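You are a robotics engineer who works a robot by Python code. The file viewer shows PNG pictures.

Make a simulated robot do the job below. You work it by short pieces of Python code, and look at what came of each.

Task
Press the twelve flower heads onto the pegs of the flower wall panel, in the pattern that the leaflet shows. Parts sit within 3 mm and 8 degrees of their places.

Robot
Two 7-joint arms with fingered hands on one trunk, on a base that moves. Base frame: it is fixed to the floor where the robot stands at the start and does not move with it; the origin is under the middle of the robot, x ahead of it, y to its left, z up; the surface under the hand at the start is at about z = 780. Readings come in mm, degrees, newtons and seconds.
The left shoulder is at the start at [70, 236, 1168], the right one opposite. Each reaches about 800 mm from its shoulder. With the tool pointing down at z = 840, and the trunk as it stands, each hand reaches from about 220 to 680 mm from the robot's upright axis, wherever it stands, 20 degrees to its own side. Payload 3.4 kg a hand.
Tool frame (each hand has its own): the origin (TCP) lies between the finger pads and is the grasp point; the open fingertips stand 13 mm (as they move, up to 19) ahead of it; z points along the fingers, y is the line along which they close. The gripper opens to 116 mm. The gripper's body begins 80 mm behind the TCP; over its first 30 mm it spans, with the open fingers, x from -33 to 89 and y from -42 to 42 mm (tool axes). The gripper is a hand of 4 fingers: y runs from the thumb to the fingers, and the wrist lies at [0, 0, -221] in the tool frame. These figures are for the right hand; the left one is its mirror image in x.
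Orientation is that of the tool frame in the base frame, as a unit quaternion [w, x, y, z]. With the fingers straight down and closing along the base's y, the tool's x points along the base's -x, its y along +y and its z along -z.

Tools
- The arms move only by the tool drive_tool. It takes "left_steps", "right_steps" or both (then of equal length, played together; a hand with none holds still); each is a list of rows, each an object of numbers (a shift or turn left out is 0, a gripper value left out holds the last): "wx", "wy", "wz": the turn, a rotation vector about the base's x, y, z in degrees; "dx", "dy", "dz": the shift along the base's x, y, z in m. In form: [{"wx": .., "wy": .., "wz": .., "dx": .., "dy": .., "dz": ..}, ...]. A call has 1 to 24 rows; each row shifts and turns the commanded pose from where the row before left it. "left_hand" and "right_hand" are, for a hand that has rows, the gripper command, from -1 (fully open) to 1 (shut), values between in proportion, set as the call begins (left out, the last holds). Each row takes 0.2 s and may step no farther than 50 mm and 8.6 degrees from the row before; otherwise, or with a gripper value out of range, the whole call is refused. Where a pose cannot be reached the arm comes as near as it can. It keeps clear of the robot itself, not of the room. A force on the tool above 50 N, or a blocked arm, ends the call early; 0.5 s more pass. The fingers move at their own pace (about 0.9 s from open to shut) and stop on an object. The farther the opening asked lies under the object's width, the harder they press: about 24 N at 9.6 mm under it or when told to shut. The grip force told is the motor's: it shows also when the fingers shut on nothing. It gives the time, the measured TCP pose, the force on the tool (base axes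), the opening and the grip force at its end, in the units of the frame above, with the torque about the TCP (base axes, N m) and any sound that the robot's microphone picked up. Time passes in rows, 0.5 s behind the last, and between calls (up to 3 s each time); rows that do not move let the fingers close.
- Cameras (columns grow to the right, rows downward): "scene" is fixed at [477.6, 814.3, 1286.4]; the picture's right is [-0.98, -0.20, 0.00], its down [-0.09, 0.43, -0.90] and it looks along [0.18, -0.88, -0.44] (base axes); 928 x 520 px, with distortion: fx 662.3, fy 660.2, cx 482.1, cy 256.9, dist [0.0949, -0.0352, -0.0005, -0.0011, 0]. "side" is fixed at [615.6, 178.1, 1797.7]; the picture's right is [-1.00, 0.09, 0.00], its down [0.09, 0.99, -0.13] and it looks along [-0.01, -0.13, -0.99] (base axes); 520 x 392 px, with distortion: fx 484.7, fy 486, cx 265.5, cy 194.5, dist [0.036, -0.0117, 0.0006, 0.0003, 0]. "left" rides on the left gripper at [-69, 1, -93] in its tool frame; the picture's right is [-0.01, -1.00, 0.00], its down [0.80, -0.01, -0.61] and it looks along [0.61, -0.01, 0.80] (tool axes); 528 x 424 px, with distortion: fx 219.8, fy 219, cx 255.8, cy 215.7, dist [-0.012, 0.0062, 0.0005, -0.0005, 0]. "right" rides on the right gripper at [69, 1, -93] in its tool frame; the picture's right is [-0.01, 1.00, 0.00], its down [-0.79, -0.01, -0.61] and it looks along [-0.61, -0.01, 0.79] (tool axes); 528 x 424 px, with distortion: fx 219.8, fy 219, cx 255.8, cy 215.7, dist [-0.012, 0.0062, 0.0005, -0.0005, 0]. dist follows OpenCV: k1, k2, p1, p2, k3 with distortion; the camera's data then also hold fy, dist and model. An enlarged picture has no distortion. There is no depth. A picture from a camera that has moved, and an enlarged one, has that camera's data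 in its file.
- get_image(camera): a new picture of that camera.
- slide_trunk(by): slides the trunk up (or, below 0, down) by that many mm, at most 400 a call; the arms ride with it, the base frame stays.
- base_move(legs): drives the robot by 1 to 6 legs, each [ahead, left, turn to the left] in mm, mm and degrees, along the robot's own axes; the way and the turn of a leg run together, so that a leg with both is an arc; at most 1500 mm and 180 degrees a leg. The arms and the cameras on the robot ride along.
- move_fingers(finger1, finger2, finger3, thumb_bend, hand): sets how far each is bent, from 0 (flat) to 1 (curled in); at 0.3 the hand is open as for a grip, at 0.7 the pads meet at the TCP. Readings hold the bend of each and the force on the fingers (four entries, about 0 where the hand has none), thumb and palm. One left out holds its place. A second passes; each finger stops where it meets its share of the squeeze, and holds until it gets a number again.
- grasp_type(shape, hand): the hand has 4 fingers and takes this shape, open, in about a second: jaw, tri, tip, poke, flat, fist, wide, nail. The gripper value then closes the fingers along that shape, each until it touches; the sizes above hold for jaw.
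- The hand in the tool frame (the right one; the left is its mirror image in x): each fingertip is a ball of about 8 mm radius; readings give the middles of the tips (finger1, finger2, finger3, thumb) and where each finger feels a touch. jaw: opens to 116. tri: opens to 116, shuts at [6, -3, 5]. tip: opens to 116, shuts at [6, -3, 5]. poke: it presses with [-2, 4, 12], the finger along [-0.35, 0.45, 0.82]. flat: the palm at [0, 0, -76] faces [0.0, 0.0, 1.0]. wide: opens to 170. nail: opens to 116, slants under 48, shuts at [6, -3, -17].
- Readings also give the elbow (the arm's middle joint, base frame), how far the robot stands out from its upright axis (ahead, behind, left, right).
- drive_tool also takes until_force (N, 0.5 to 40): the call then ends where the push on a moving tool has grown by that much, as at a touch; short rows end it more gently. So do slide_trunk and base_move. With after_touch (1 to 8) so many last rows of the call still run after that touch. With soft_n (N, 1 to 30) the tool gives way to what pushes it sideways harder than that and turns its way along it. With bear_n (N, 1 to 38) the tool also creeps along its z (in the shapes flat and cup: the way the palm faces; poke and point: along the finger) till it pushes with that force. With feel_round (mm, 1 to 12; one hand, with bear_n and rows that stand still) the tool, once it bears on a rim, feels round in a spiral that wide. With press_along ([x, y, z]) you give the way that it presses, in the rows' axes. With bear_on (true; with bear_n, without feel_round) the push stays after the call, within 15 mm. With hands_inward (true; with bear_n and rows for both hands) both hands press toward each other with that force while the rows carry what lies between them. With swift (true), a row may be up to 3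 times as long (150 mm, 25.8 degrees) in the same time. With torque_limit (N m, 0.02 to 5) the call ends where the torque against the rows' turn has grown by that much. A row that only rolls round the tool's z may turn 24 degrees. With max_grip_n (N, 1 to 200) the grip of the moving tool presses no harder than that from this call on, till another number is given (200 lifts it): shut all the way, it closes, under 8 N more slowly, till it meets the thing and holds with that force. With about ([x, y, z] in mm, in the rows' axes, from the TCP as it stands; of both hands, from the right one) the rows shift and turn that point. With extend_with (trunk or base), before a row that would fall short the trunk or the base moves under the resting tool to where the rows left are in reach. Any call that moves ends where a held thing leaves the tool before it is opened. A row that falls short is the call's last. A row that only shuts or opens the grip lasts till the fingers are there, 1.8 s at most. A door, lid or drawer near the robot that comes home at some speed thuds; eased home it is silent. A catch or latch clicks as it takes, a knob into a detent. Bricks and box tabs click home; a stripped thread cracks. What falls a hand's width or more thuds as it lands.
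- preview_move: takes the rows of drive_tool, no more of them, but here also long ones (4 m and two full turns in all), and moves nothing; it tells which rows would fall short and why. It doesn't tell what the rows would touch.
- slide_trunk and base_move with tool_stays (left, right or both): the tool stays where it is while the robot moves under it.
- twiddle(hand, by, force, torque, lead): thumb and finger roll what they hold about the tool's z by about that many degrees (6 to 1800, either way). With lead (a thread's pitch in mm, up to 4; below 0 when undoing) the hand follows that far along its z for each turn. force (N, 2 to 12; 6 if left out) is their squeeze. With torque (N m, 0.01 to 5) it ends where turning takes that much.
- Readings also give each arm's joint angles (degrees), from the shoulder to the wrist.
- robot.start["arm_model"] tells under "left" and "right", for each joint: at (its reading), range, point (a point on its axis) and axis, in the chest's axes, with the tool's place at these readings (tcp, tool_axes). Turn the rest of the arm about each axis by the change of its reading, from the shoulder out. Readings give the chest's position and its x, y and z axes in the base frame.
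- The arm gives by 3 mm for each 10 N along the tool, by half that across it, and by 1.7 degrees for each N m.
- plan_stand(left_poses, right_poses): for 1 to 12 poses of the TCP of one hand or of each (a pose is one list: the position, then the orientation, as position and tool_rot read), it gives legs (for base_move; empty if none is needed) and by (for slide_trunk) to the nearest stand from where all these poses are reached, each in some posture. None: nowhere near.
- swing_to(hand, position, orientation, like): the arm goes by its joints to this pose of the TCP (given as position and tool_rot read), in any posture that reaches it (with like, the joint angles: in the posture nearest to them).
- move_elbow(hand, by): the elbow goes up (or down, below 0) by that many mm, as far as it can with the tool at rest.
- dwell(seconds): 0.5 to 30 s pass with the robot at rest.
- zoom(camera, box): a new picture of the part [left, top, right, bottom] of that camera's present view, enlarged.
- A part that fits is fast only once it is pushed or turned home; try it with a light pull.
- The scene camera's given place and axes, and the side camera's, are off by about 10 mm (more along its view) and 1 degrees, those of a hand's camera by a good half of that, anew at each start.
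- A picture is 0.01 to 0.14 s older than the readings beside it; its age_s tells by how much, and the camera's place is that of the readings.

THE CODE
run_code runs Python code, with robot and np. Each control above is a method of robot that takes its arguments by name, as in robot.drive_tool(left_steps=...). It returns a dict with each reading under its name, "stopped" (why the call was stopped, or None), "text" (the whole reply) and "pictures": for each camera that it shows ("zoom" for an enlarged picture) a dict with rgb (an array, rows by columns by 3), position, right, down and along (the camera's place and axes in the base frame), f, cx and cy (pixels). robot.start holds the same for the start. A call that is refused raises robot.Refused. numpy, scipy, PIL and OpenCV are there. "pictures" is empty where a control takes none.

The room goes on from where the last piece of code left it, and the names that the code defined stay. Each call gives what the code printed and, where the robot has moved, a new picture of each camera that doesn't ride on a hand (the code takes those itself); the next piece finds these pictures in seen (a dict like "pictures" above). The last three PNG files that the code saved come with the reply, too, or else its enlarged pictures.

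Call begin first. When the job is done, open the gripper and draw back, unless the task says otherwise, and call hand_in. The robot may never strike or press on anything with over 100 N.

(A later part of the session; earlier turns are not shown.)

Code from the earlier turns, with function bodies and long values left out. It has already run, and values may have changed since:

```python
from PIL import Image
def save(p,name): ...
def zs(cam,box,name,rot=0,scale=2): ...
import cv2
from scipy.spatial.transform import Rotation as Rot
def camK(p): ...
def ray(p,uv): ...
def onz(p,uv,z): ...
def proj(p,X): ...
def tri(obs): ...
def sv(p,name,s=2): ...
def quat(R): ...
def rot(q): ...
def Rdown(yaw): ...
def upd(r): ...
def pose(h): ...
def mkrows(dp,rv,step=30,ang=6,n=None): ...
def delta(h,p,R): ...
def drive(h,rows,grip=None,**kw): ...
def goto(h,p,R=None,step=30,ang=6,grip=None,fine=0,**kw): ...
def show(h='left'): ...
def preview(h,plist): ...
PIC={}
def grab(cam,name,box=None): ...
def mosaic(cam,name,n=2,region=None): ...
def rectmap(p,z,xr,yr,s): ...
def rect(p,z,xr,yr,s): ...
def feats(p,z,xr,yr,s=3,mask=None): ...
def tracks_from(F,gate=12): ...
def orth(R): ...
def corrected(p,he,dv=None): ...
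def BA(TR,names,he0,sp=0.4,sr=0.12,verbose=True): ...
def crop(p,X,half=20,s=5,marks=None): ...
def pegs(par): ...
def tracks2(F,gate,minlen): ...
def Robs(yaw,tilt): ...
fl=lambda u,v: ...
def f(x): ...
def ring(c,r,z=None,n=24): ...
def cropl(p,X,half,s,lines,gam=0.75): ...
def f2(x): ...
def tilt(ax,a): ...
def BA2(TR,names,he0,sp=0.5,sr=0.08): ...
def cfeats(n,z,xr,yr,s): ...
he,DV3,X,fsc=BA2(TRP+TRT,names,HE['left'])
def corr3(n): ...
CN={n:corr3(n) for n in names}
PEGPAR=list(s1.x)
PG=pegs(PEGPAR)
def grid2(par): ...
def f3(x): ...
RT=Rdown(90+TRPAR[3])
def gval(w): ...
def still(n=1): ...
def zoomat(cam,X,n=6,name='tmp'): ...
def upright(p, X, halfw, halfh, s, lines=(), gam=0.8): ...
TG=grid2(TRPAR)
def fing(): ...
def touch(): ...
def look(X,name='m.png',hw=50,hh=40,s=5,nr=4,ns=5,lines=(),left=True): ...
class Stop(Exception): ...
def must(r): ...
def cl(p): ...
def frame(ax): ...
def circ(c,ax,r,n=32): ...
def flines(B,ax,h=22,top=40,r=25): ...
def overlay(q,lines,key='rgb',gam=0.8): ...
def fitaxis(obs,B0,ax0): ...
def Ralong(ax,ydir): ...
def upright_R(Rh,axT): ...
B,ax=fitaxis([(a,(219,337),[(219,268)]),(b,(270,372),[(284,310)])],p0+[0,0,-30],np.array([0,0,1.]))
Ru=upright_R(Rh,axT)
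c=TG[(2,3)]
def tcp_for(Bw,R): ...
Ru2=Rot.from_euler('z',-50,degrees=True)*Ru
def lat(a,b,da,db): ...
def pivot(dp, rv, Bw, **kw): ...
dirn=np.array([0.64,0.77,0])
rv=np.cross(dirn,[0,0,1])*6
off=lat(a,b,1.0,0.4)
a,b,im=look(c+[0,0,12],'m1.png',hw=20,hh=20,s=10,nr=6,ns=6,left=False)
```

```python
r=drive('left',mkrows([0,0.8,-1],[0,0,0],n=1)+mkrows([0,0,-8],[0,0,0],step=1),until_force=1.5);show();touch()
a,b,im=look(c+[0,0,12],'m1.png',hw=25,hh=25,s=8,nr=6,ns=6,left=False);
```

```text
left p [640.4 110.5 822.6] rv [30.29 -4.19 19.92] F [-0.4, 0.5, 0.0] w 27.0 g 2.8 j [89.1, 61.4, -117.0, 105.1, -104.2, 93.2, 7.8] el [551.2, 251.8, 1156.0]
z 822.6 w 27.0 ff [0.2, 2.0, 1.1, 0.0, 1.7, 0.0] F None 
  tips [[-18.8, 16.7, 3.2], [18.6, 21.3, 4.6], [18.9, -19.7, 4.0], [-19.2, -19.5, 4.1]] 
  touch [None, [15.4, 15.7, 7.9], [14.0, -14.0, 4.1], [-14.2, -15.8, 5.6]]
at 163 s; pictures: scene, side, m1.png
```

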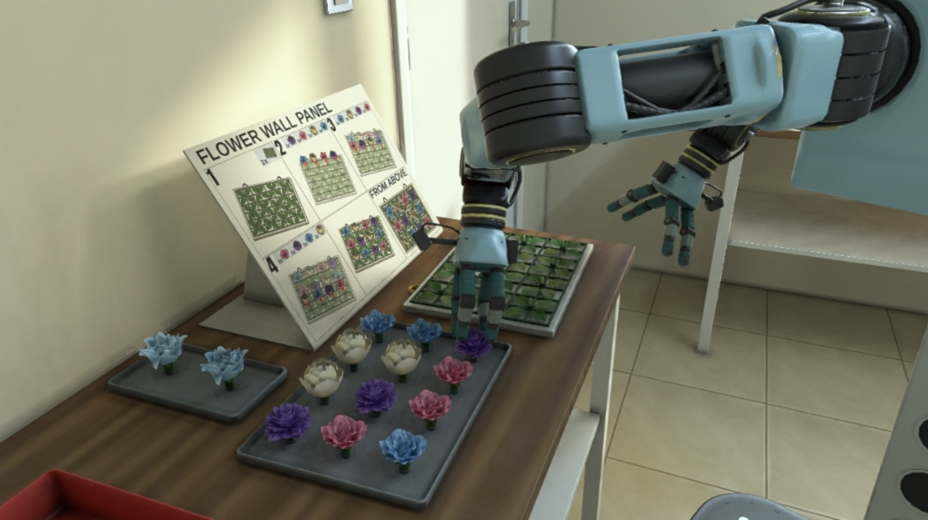

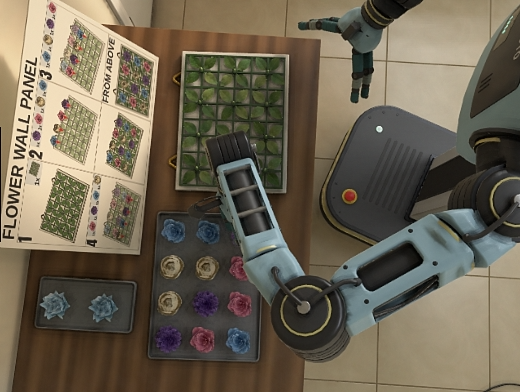

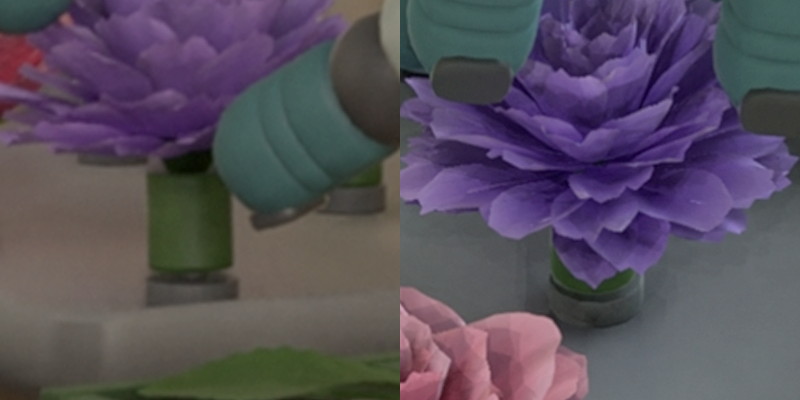

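```python
must(drive('left',still(3),grip=gval(44)));touch()
p0,Rh=pose('left')
must(goto('left',p0+Rh.apply([0,0,-15])+[0,0,8],None,step=4,until_force=3))
must(goto('left',[c[0],c[1]-10,880],None,step=15))
must(goto('left',[c[0]-9,c[1]-68,880],RT,grip=gval(80),fine=1));show()
def topview(X,name,half=32,s=6,n=3):
    z=zoomat('left',X,n,name);z['f']=z['f']*(1+fsc/100)
    return rect(z,X[2],(X[0]-half,X[0]+half),(X[1]-half,X[1]+half),s)
t_now=topview(c+[0,0,23],'TV0')
def rectat(q,X,half=32,s=6): return rect(q,X[2],(X[0]-half,X[0]+half),(X[1]-half,X[1]+half),s)
t_ref=rectat(CN['D4'],TG[(1,1)]+[0,0,23]);t_ref2=rectat(CN['T5'],TG[(1,1)]+[0,0,23])
def polar(im,s=6):
    g=im.astype(np.float32);m=(g[...,2]-g[...,1])  # purple-ness
    h=im.shape[0]/2
    P=cv2.warpPolar(np.dstack([m,g.mean(2),m]),(int(27*s),720),(h,h),27*s,cv2.INTER_LINEAR)[:,int(12*s):]
    P=P-P.mean(0,keepdims=True);return P/(P.std((0,1),keepdims=True)+1e-6)
def yawdiff(A,Bm):
    Pa,Pb=polar(A),polar(Bm)
    cc=np.fft.ifft(np.fft.fft(Pa,axis=0)*np.conj(np.fft.fft(Pb,axis=0)),axis=0).real.sum((1,2))/Pa.size
    from scipy.signal import find_peaks
    pk=find_peaks(np.r_[cc,cc[:5]])[0]%720;pk=pk[np.argsort(-cc[pk])][:4]
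    return [(-((k/2+180)%360-180),round(float(cc[k]),2)) for k in pk]   # ccw positive
print(yawdiff(t_now,t_ref),yawdiff(t_now,t_ref2),yawdiff(t_ref,t_ref2))
Image.fromarray(np.hstack([t_now,t_ref,t_ref2])).save('m.png')
```

```text
z 822.7 w 44.7 ff [0.1, 0.1, 0.0, 0.0, 0.0, 0.0] F [0.1, -0.05, 0.04] 
  tips [[-19.2, 28.7, 3.8], [19.7, 29.6, 3.9], [18.9, -29.7, 4.8], [-18.8, -30.0, 4.1]] 
  touch None
left p [630.8  50.2 880.2] rv [ 0.    0.   81.89] F [-0.4, -0.3, -0.4] w 78.2 g 0.2 j [90.7, 79.3, -103.7, 119.2, -96.4, 78.4, 62.8] el [503.9, 321.5, 1165.4]
[(np.float64(53.5), 0.19), (np.float64(13.5), 0.18), (np.float64(67.0), 0.18), (np.float64(-41.5), 0.13)] [(np.float64(-41.0), 0.2), (np.float64(45.5), 0.14), (np.float64(67.5), 0.13), (np.float64(14.0), 0.12)] [(np.float64(0.5), 0.43), (np.float64(-31.0), 0.2), (np.float64(-56.0), 0.19), (np.float64(52.5), 0.09)]
at 171 s; pictures: scene, side, m.png
```

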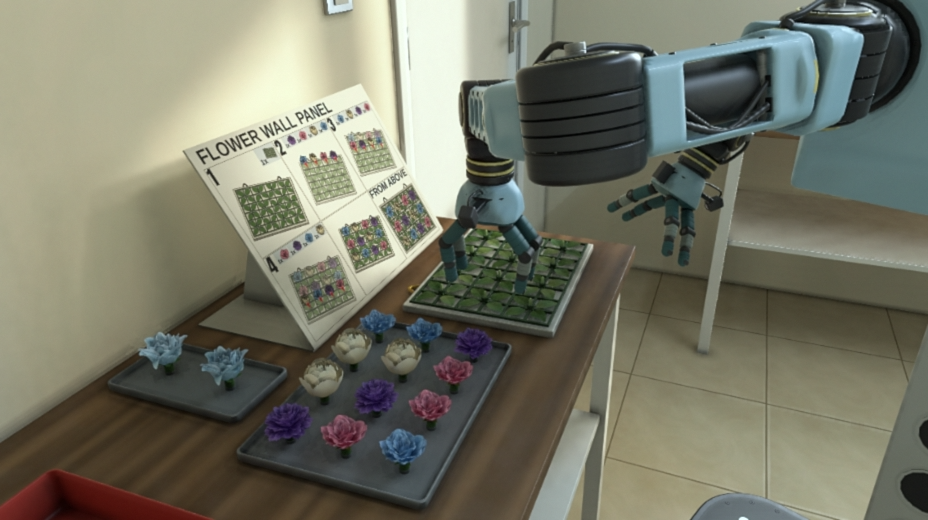

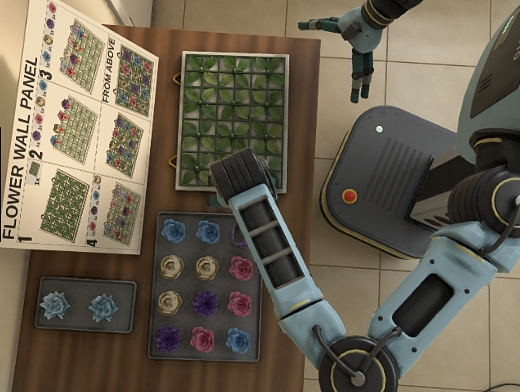

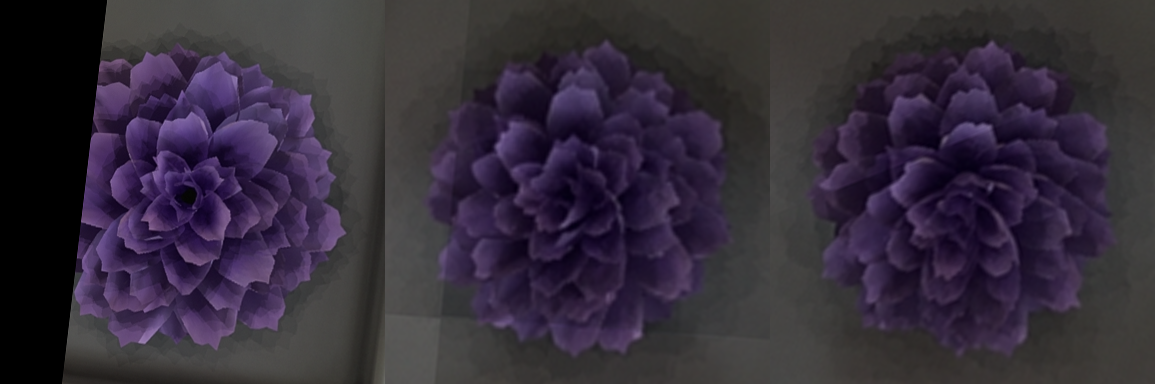

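```python
RV=tilt('x',20)*RT
camT=RT.inv().apply(np.array(cl(PIC['TV0'])['position'])-PIC['TV0']['tp']);print(camT)
def topshot(X,name,h=135):
    tp=np.array(X)+[0,0,h]-RV.apply(camT)
    must(goto('left',tp,RV,fine=1));upd(robot.dwell(seconds=0.5))
    return topview(X,name)
print(c+[0,0,23+135]-RV.apply(camT))
t_now=topshot(c+[0,0,23],'TV1',175)
t_ref=topshot(TG[(1,1)]+[0,0,23],'TV2',175)
print(yawdiff(t_now,t_ref))
Image.fromarray(np.hstack([t_now,t_ref])).save('m.png')
```

```text
[-66.55   3.4  -81.44]
[633.73  83.21 845.77]
[(np.float64(-39.5), 0.66), (np.float64(13.0), 0.21), (np.float64(-8.0), 0.19), (np.float64(-67.0), 0.08)]
at 177 s; pictures: scene, side, m.png
```

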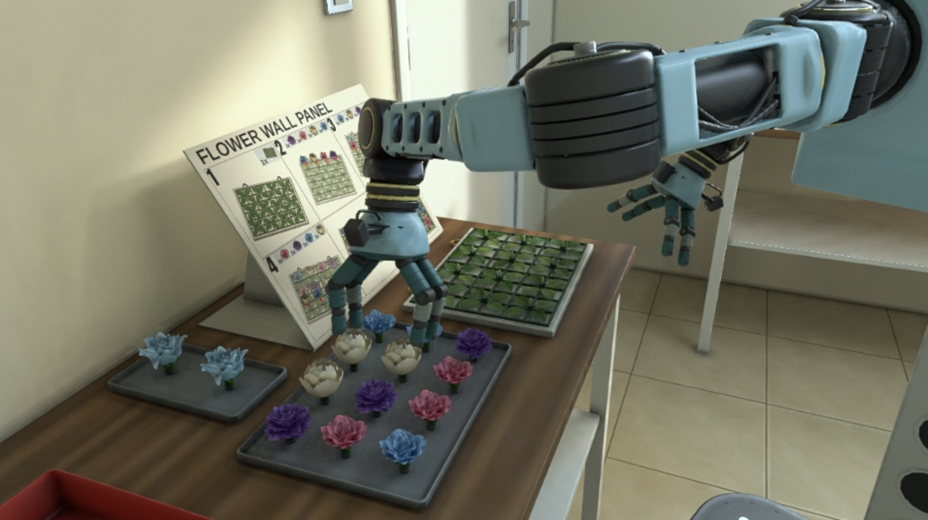

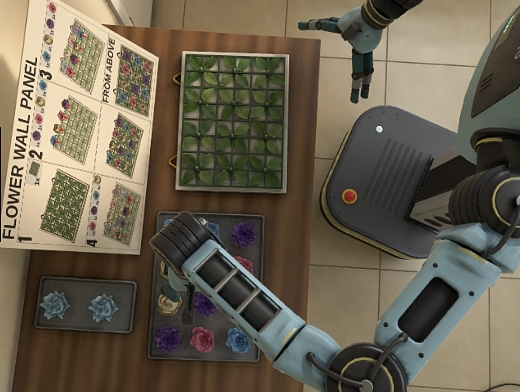

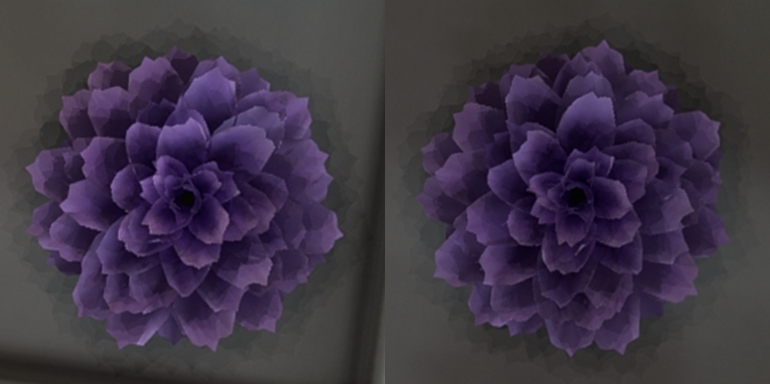

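```python
def approach(k,h,w=48,R=None,dxy=(0,0)):
    R=RT if R is None else R
    c=TG[k]+[dxy[0],dxy[1],0]
    must(goto('left',(c[0],c[1],880),R,grip=gval(w)))
    must(goto('left',(c[0],c[1],858),R,step=12,fine=1))
    must(goto('left',(c[0],c[1],c[2]+h),R,step=5,until_force=2.5))
    p,_=pose('left');print('at',p-TG[k])
must(goto('left',(c[0],c[1],895),RT))
approach((2,3),26)
must(drive('left',still(6),grip=1,max_grip_n=2.5));touch()
a,b,im=look(c+[0,0,22],'m1.png',hw=40,hh=30,s=7,nr=5,ns=6);
must(drive('left',mkrows([0,0,18],[0,0,0],step=2),until_force=4));touch()
a,b,im=look(c+[0,0,32],'m2.png',hw=40,hh=35,s=7,nr=5,ns=6);
```

```text
at [ 0.19 -0.15 25.59]
z 812.5 w 36.4 ff [2.1, 2.1, 2.0, 0.0, 2.4, 0.1] F [0.06, -0.06, 0.06] 
  tips [[-19.0, 25.9, 3.9], [18.8, 25.3, 5.4], [19.4, -25.9, 4.7], [-18.0, -26.2, 4.4]] 
  touch [[-14.7, 20.5, 1.9], [14.9, 20.9, 2.8], [16.0, -19.8, 3.1], [-17.1, -20.2, 5.9]]
z 830.0 w 36.4 ff [2.1, 2.1, 2.0, 0.0, 2.4, 0.0] F None 
  tips [[-19.0, 25.9, 3.9], [18.8, 25.3, 5.4], [19.4, -25.9, 4.7], [-18.0, -26.2, 4.4]] 
  touch [[-13.9, 21.5, 1.7], [14.8, 20.5, 2.8], [15.5, -19.2, 3.3], [-17.2, -19.9, 5.2]]
at 188 s; pictures: scene, side, m1.png, m2.png
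```

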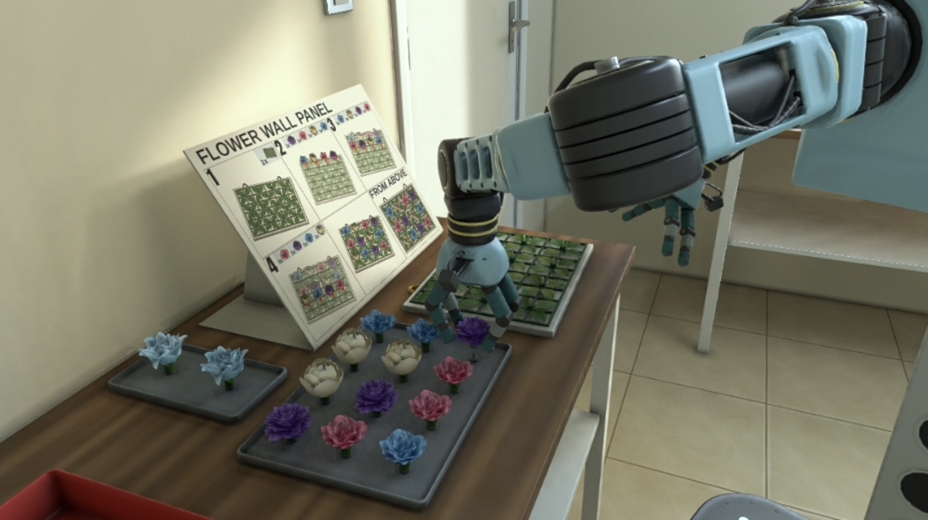

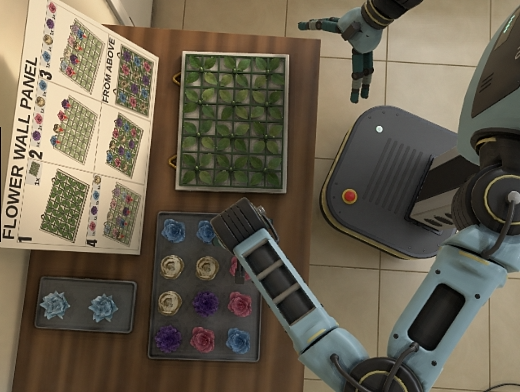

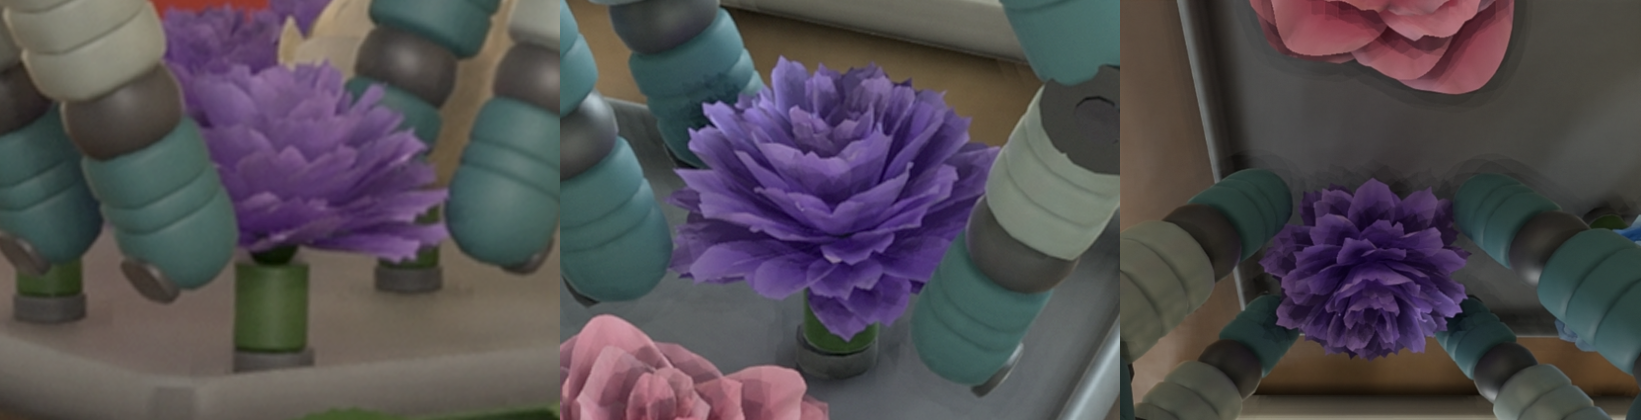

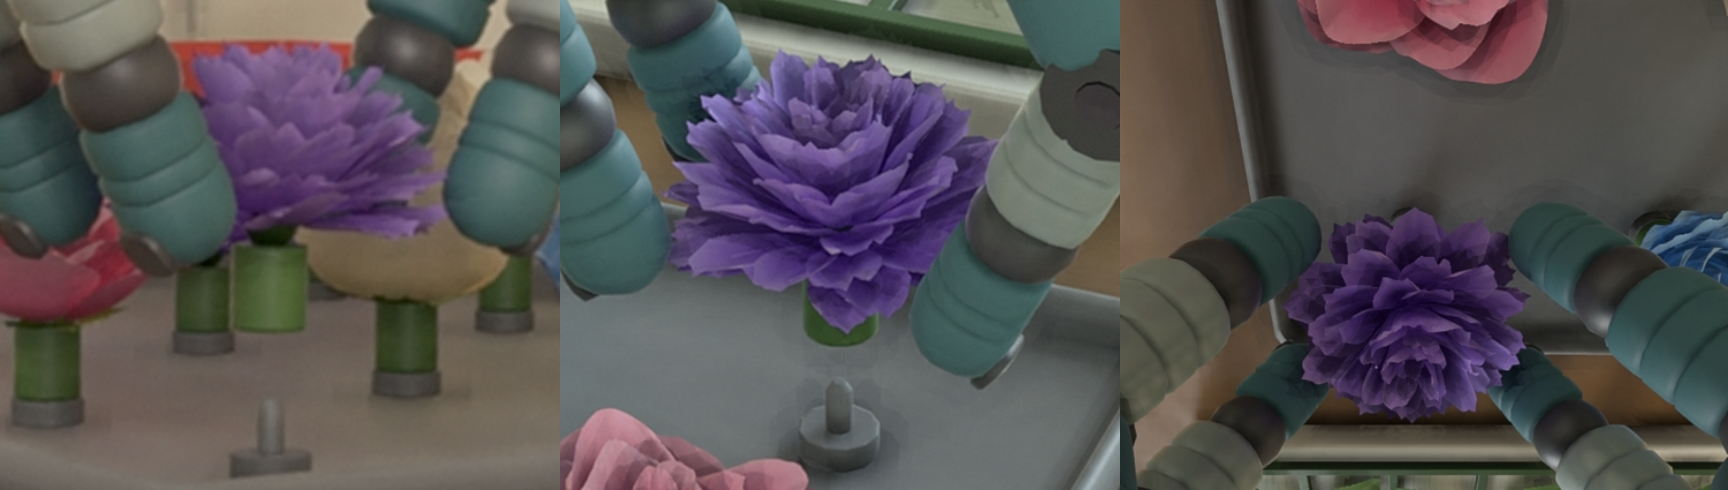

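```python
P=PG[(0,3)];Rpl=Rdown(90+PEGPAR[3]+39.5)
must(goto('left',(c[0],c[1],856),RT,step=6))
must(goto('left',(640,0,856),Rdown(100),step=10,ang=3));touch()
must(goto('left',(P[0],P[1],856),Rpl,step=12,ang=3));touch()
must(goto('left',(P[0],P[1],843),Rpl,step=4,fine=1));show()
a,b,im=look(P+[0,0,8],'m1.png',hw=22,hh=25,s=10,nr=6,ns=6);
```

```text
z 857.1 w 36.4 ff [2.1, 2.1, 2.0, 0.0, 2.4, 0.1] F None 
  tips [[-19.0, 25.9, 3.9], [18.8, 25.3, 5.4], [19.4, -25.9, 4.7], [-18.0, -26.2, 4.4]] 
  touch [[-15.3, 20.6, 2.3], [15.3, 20.9, 2.8], [16.5, -20.6, 3.3], [-17.0, -20.1, 4.4]]
z 854.8 w 36.4 ff [2.0, 1.9, 1.9, 0.0, 2.4, 0.0] F None 
  tips [[-19.0, 25.9, 3.9], [18.8, 25.3, 5.4], [19.4, -25.9, 4.7], [-18.0, -26.2, 4.4]] 
  touch [[-14.9, 20.8, 1.8], [14.4, 21.0, 3.4], [16.3, -20.4, 3.5], [-17.5, -19.5, 5.3]]
left p [ 696.2 -235.2  842.3] rv [  0.42   0.28 122.36] F [0.0, 0.5, -0.4] w 36.4 g 2.4 j [80.9, 13.4, -95.1, 49.7, -92.0, 78.8, 99.5] el [553.8, 27.8, 1126.3]
at 199 s; pictures: scene, side, m1.png
```

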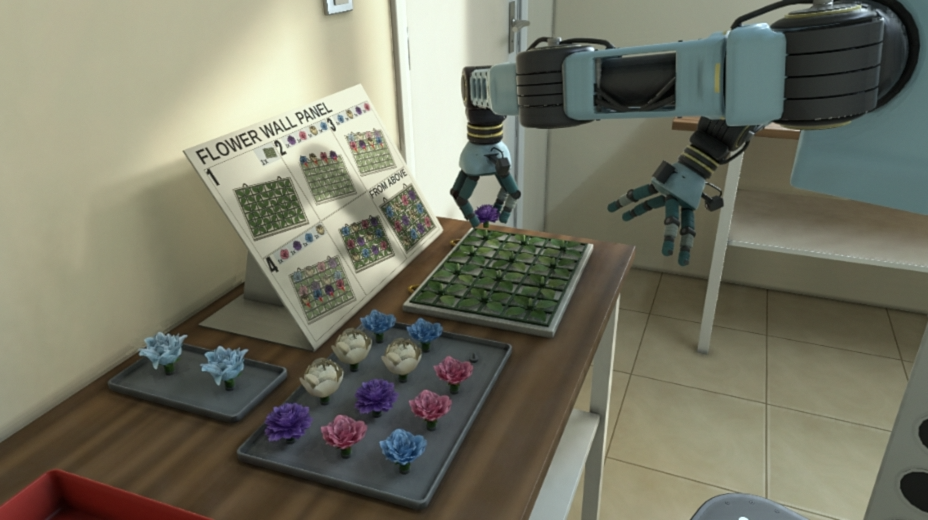

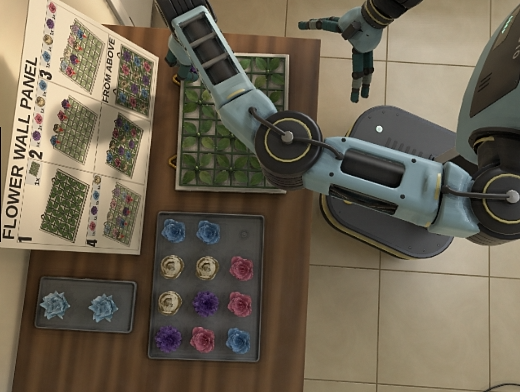

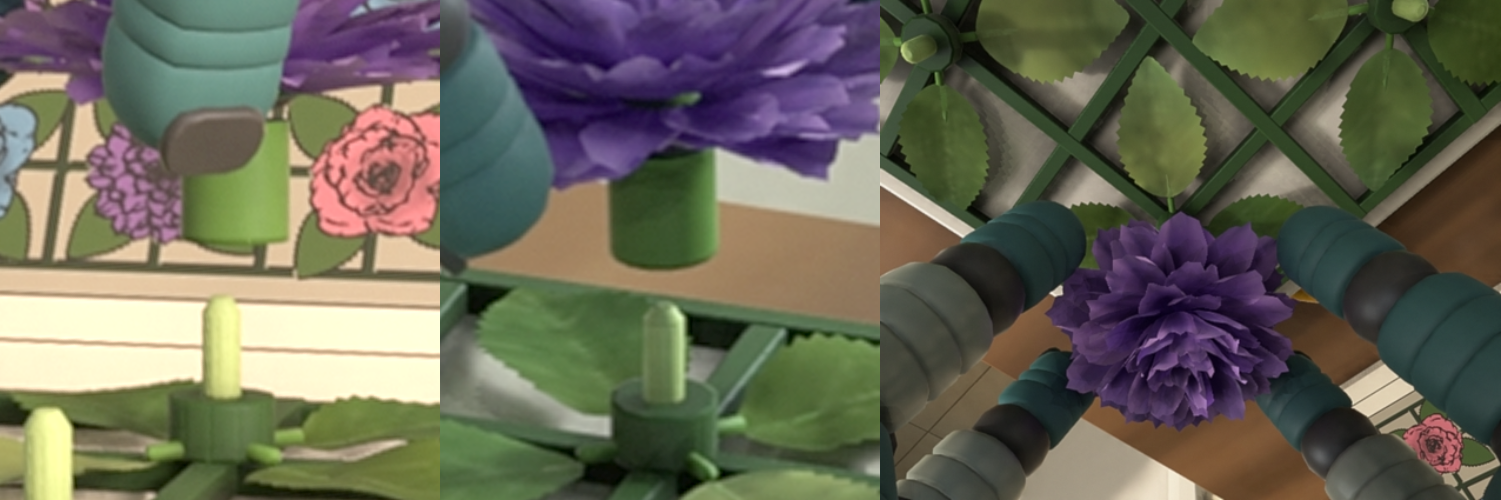

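```python
off=lat(a,b,1.35,0);print(off)
must(drive('left',mkrows([-off[0],-off[1],-3.5],[0,0,0],n=3)));show()
a,b,im=look(P+[0,0,4],'m1.png',hw=18,hh=18,s=10,nr=6,ns=6,left=False);
```

```text
[ 0.27 -1.33]
left p [ 695.3 -235.4  838.6] rv [  0.42   0.28 122.36] F [-0.1, -0.2, -0.7] w 36.4 g 2.5 j [80.7, 13.7, -95.1, 50.0, -92.0, 78.6, 99.5] el [550.7, 28.2, 1123.2]
at 200 s; pictures: scene, side, m1.png
```

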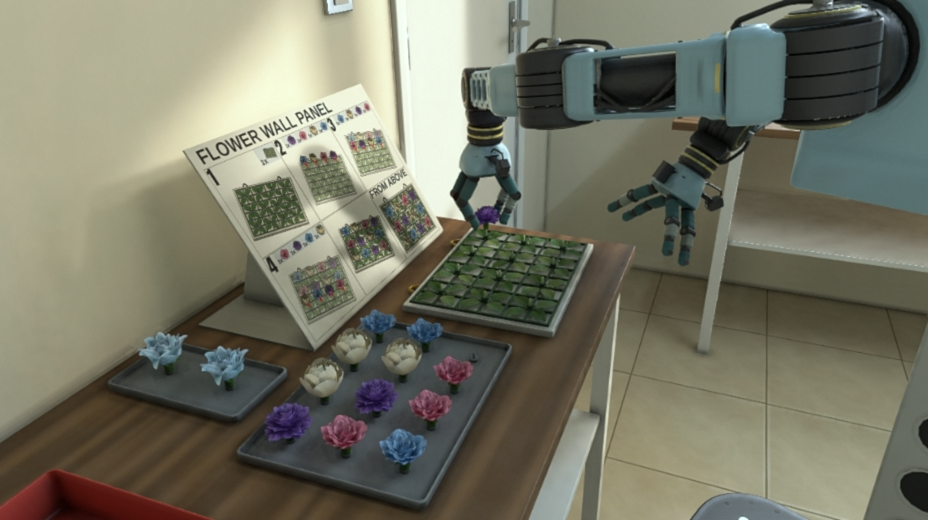

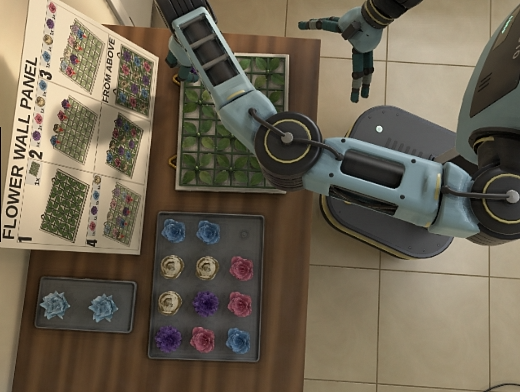

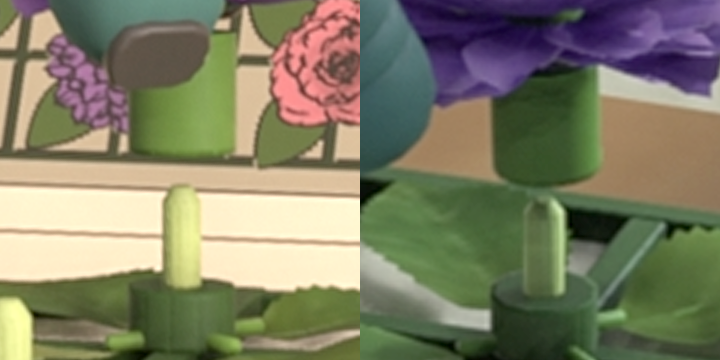

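```python
r=drive('left',mkrows([0.2,0,-14],[0,0,0],step=1),until_force=2);show();touch();print([l for l in r['text'].split('\n') if 'sound' in l or 'heard' in l or 'click' in l])
a,b,im=look(P+[0,0,4],'m1.png',hw=25,hh=22,s=9,nr=6,ns=6);
```

```text
left p [ 694.8 -233.1  825.2] rv [  0.42   0.28 122.36] F [0.3, 0.8, 0.6] w 20.8 g 0.1 j [79.3, 13.0, -95.5, 48.6, -92.5, 77.1, 99.0] el [550.6, 29.2, 1116.4]
z 825.2 w 20.8 ff [0.0, 0.1, 0.4, 0.1, 0.3, 0.0] F None 
  tips [[-19.7, 19.5, 5.0], [18.8, 11.7, 5.0], [18.9, -18.9, 5.4], [-18.1, -23.1, 5.1]] 
  touch [None, None, [13.0, -13.6, 4.2], None]
[]
at 204 s; pictures: scene, side, m1.png
```

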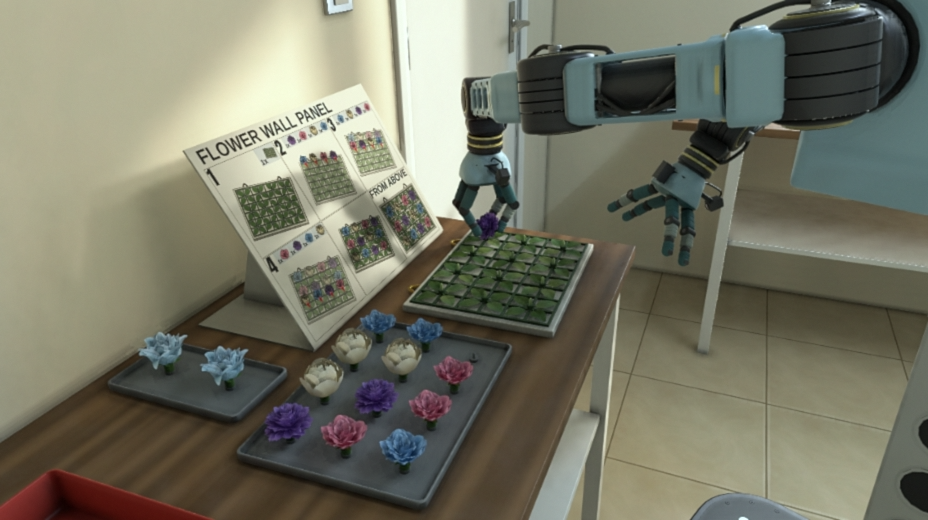

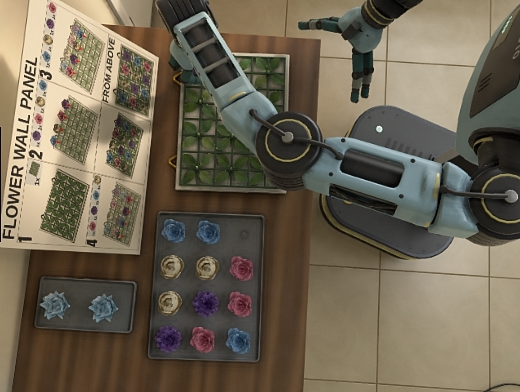

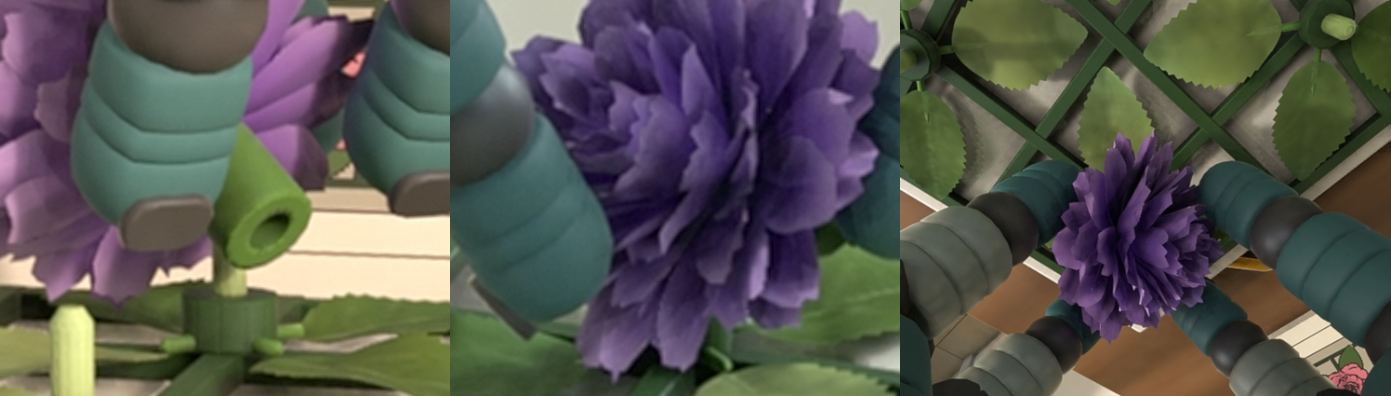

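```python
print(r['text'])
a,b,im=look(P+[0,0,10],'m1.png',hw=45,hh=35,s=6,nr=4,ns=6);
```

```text
clock: 204.0
left_position: [694.8, -233.1, 825.2]
left_tool_rot: [0.002, 0.876, -0.482, -0.003]
left_force: [0.3, 0.8, 0.6]
left_ft_torque: [-0.02, -0.02, -0.01]
left_width: 20.8
left_grip_force: 0.1
left_shape: jaw
left_bend: [0.62, 0.68, 0.63, 0.61]
left_finger forces: [0.0, 0.1, 0.4, 0.1, 0.3, 0.0]
left_fingertips: [[-19.7, 19.5, 5.0], [18.8, 11.7, 5.0], [18.9, -18.9, 5.4], [-18.1, -23.1, 5.1]]
left_touch: [-, -, [13.0, -13.6, 4.2], -]
left_joint angles: [79.3, 13.0, -95.5, 48.6, -92.5, 77.1, 99.0]
left_elbow: [550.6, 29.2, 1116.4]
right_position: [429.9, -212.0, 828.4]
right_tool_rot: [0.293, -0.234, 0.924, 0.076]
right_force: [0.3, -0.4, -0.1]
right_ft_torque: [0.03, -0.02, 0.0]
right_width: 166.2
right_grip_force: 0.0
right_shape: wide
right_bend: [0.0, 0.0, 0.0, 0.06]
right_finger forces: [0.1, 0.0, 0.0, 0.0, 0.0, 0.1]
right_fingertips: [[19.0, 92.4, -12.2], [-18.8, 92.3, -11.2], [-18.9, -92.4, -11.9], [19.0, -93.2, -11.9]]
right_joint angles: [57.0, 44.8, -93.5, 130.2, -144.9, 55.0, 125.8]
right_elbow: [131.6, -509.2, 1054.3]
left joints allow a turn about the tool's z of: [270.0, -70.0]
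trunk travel left (down, up): [-678.0, 262.0]
robot x, y, heading: [125.7, -30.6, -30.6]
stands out: [646.0, 263.0, 338.0, 471.0]
chest position: [126.9, -36.8, 1169.8]
chest axes: [[0.8628, -0.5055, -0.0029], [0.5055, 0.8628, 0.0002], [0.0024, -0.0016, 1.0]]
at 204 s; pictures: m1.png
```

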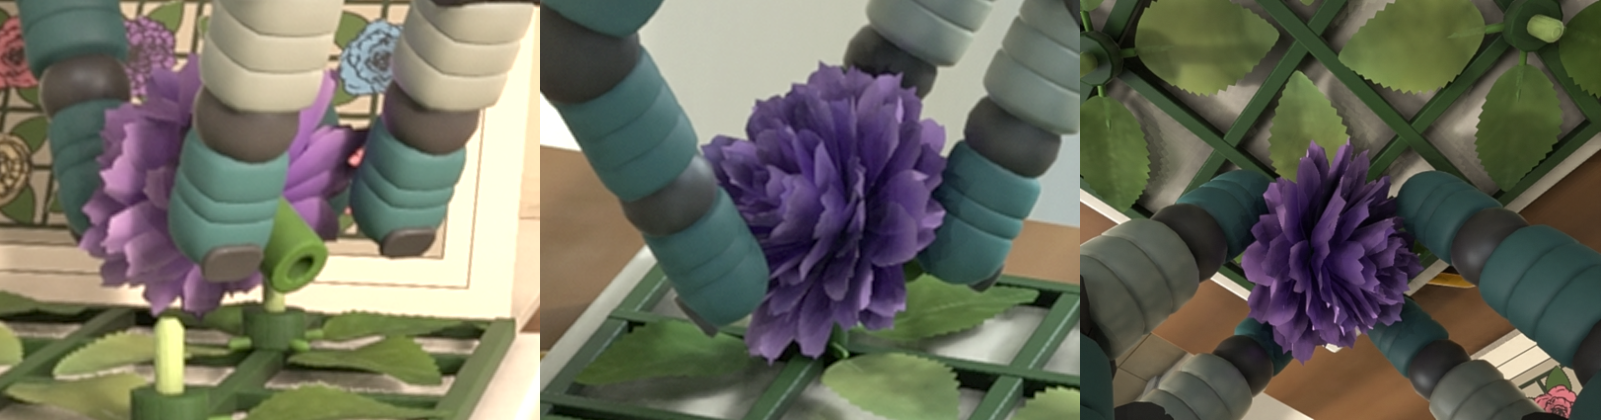

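```python
upd(robot.dwell(seconds=1.5));touch();show()
a,b,im=look(P+[0,0,10],'m1.png',hw=45,hh=35,s=6,nr=4,ns=6);
```

```text
z 825.0 w 20.5 ff [0.8, 2.2, 2.0, 0.0, 2.6, 0.1] F [0.3, 0.4, 0.31] 
  tips [[-18.9, 16.7, 3.7], [19.5, 7.8, 3.9], [19.1, -17.2, 4.0], [-17.4, -20.8, 3.3]] 
  touch [[-19.7, 10.7, 1.0], [16.2, 2.4, 1.5], [13.7, -13.3, 3.9], [-14.6, -15.8, 4.3]]
left p [ 694.9 -233.   825. ] rv [  0.42   0.28 122.36] F [0.9, 0.9, 0.5] w 20.5 g 3.2 j [79.3, 13.0, -95.5, 48.6, -92.5, 77.1, 99.0] el [550.6, 29.2, 1116.4]
at 205 s; pictures: scene, side, m1.png
```

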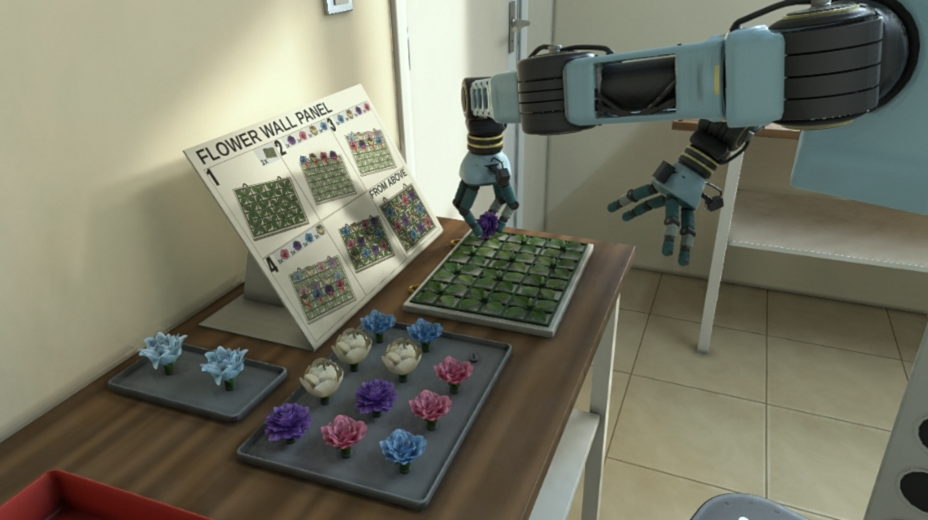

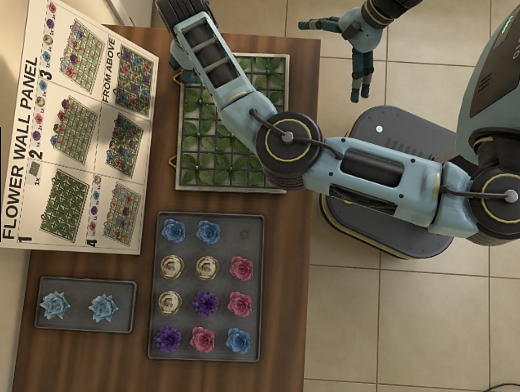

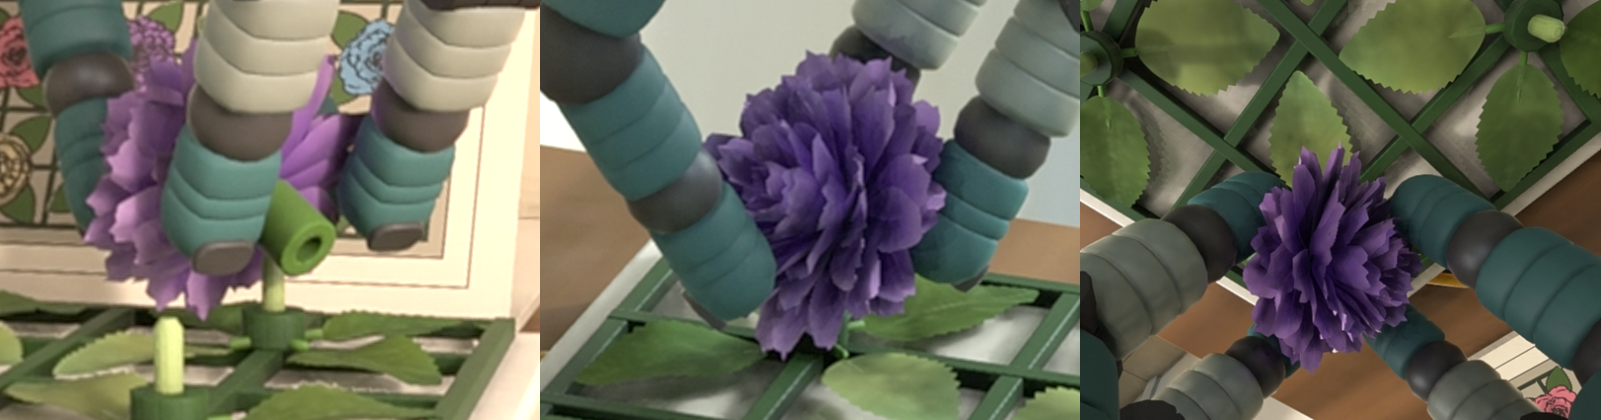

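```python
must(drive('left',mkrows([2,2,24],[0,0,0],step=3)));touch()
spot=(PG[(1,0)]+PG[(1,1)]+PG[(2,0)]+PG[(2,1)])/4;spot=(PG[(1,0)]+PG[(1,1)]+PG[(0,0)]+PG[(0,1)])/4;print(spot)
must(goto('left',(685,-150,850),Rdown(60),step=6,ang=4));touch()
must(goto('left',(spot[0],spot[1],850),Rdown(-10),step=6,ang=4));touch();show()
a,b,im=look([spot[0],spot[1],845],'m1.png',hw=45,hh=35,s=6,nr=4,ns=6);
```

```text
z 850.8 w 19.3 ff [1.2, 1.6, 1.9, 0.0, 2.1, 0.0] F None 
  tips [[-18.9, 16.7, 3.7], [19.3, 8.1, 4.0], [19.1, -17.2, 4.0], [-19.3, -20.8, 4.7]] 
  touch [[-20.4, 11.4, 0.9], [16.1, 2.4, 2.1], [13.8, -12.6, 3.8], [-14.2, -15.9, 5.3]]
[682.72 -56.74 809.64]
z 849.8 w 19.6 ff [1.1, 1.8, 1.8, 0.0, 2.2, 0.0] F None 
  tips [[-18.9, 16.7, 3.7], [18.9, 7.9, 4.7], [19.1, -17.2, 4.0], [-19.2, -21.1, 4.3]] 
  touch [[-20.0, 10.9, 1.5], [16.8, 1.4, 2.5], [14.6, -12.5, 3.1], [-14.7, -15.1, 3.8]]
z 848.8 w 20.2 ff [0.9, 1.4, 1.1, 0.1, 2.0, 0.1] F None 
  tips [[-19.1, 16.4, 4.3], [18.8, 7.0, 3.9], [18.7, -16.2, 3.7], [-19.4, -20.6, 3.8]] 
  touch [[-20.1, 11.1, 1.6], [15.4, 2.5, 2.3], [12.7, -10.5, 3.0], [-15.2, -14.5, 4.3]]
left p [683.5 -55.7 848.8] rv [-0.23  0.23 -9.87] F [-0.7, -0.3, -0.2] w 20.2 g 2.3 j [83.0, 53.7, -98.4, 94.4, -95.1, 76.1, -28.0] el [566.1, 218.2, 1147.6]
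at 216 s; pictures: scene, side, m1.png
```

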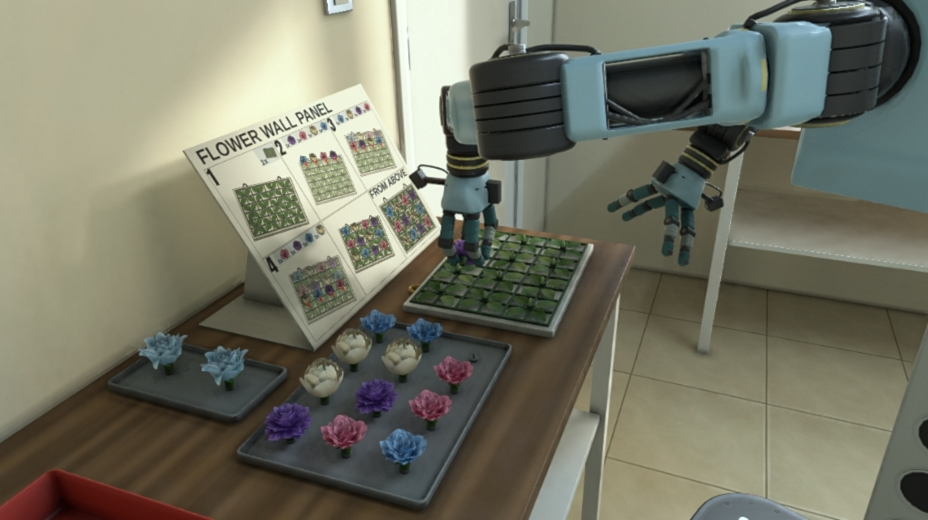

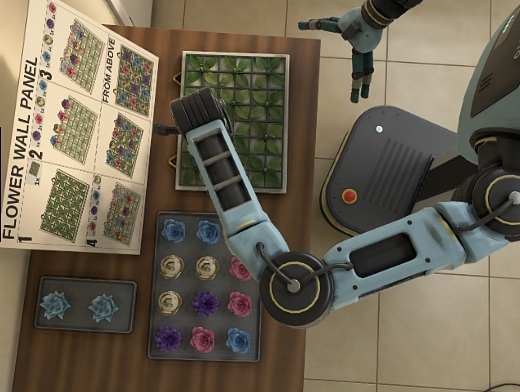

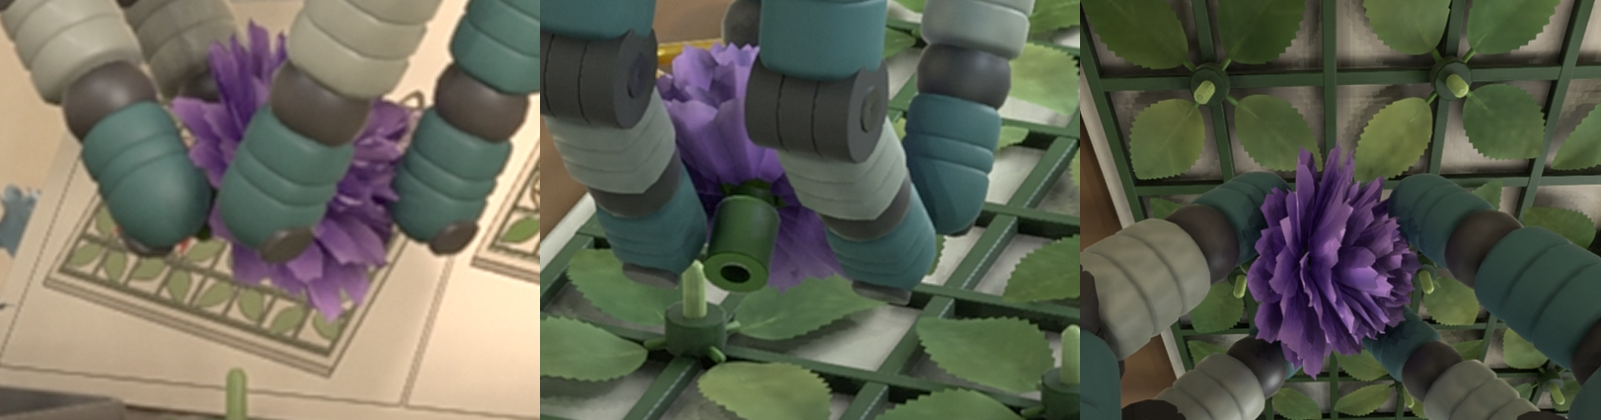

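```python
Rs=tilt('x',-10)*Rdown(-10)
must(goto('left',(spot[0],spot[1],834),Rs,step=4,ang=3));touch()
r=drive('left',mkrows([0,0,-11.5],[0,0,0],step=1),until_force=1.0);touch();show()
a,b,im=look([spot[0],spot[1],818],'m1.png',hw=45,hh=35,s=6,nr=4,ns=6);
```

```text
z 834.4 w 19.4 ff [0.8, 1.5, 1.1, 0.1, 2.0, 0.1] F None 
  tips [[-19.1, 16.4, 4.3], [18.8, 7.0, 3.9], [18.7, -16.2, 3.7], [-19.4, -20.6, 3.8]] 
  touch [[-19.5, 10.4, 2.0], [15.7, 1.4, 2.7], [12.8, -9.9, 3.1], [-15.4, -15.7, 3.8]]
z 823.1 w 19.4 ff [0.8, 1.5, 0.8, 0.0, 2.2, 0.0] F None 
  tips [[-19.1, 16.4, 4.3], [18.8, 7.0, 3.9], [18.7, -16.2, 3.7], [-19.4, -20.6, 3.8]] 
  touch [[-20.0, 10.1, 2.1], [16.1, 2.2, 1.8], [12.9, -11.5, 2.6], [-14.9, -15.1, 3.5]]
left p [681.4 -57.8 823.1] rv [-9.65 -0.69 -9.99] F [-0.3, 0.8, -1.1] w 19.4 g 2.7 j [77.7, 58.8, -97.2, 96.6, -94.9, 64.0, -31.6] el [551.1, 242.3, 1135.0]
at 221 s; pictures: scene, side, m1.png
```

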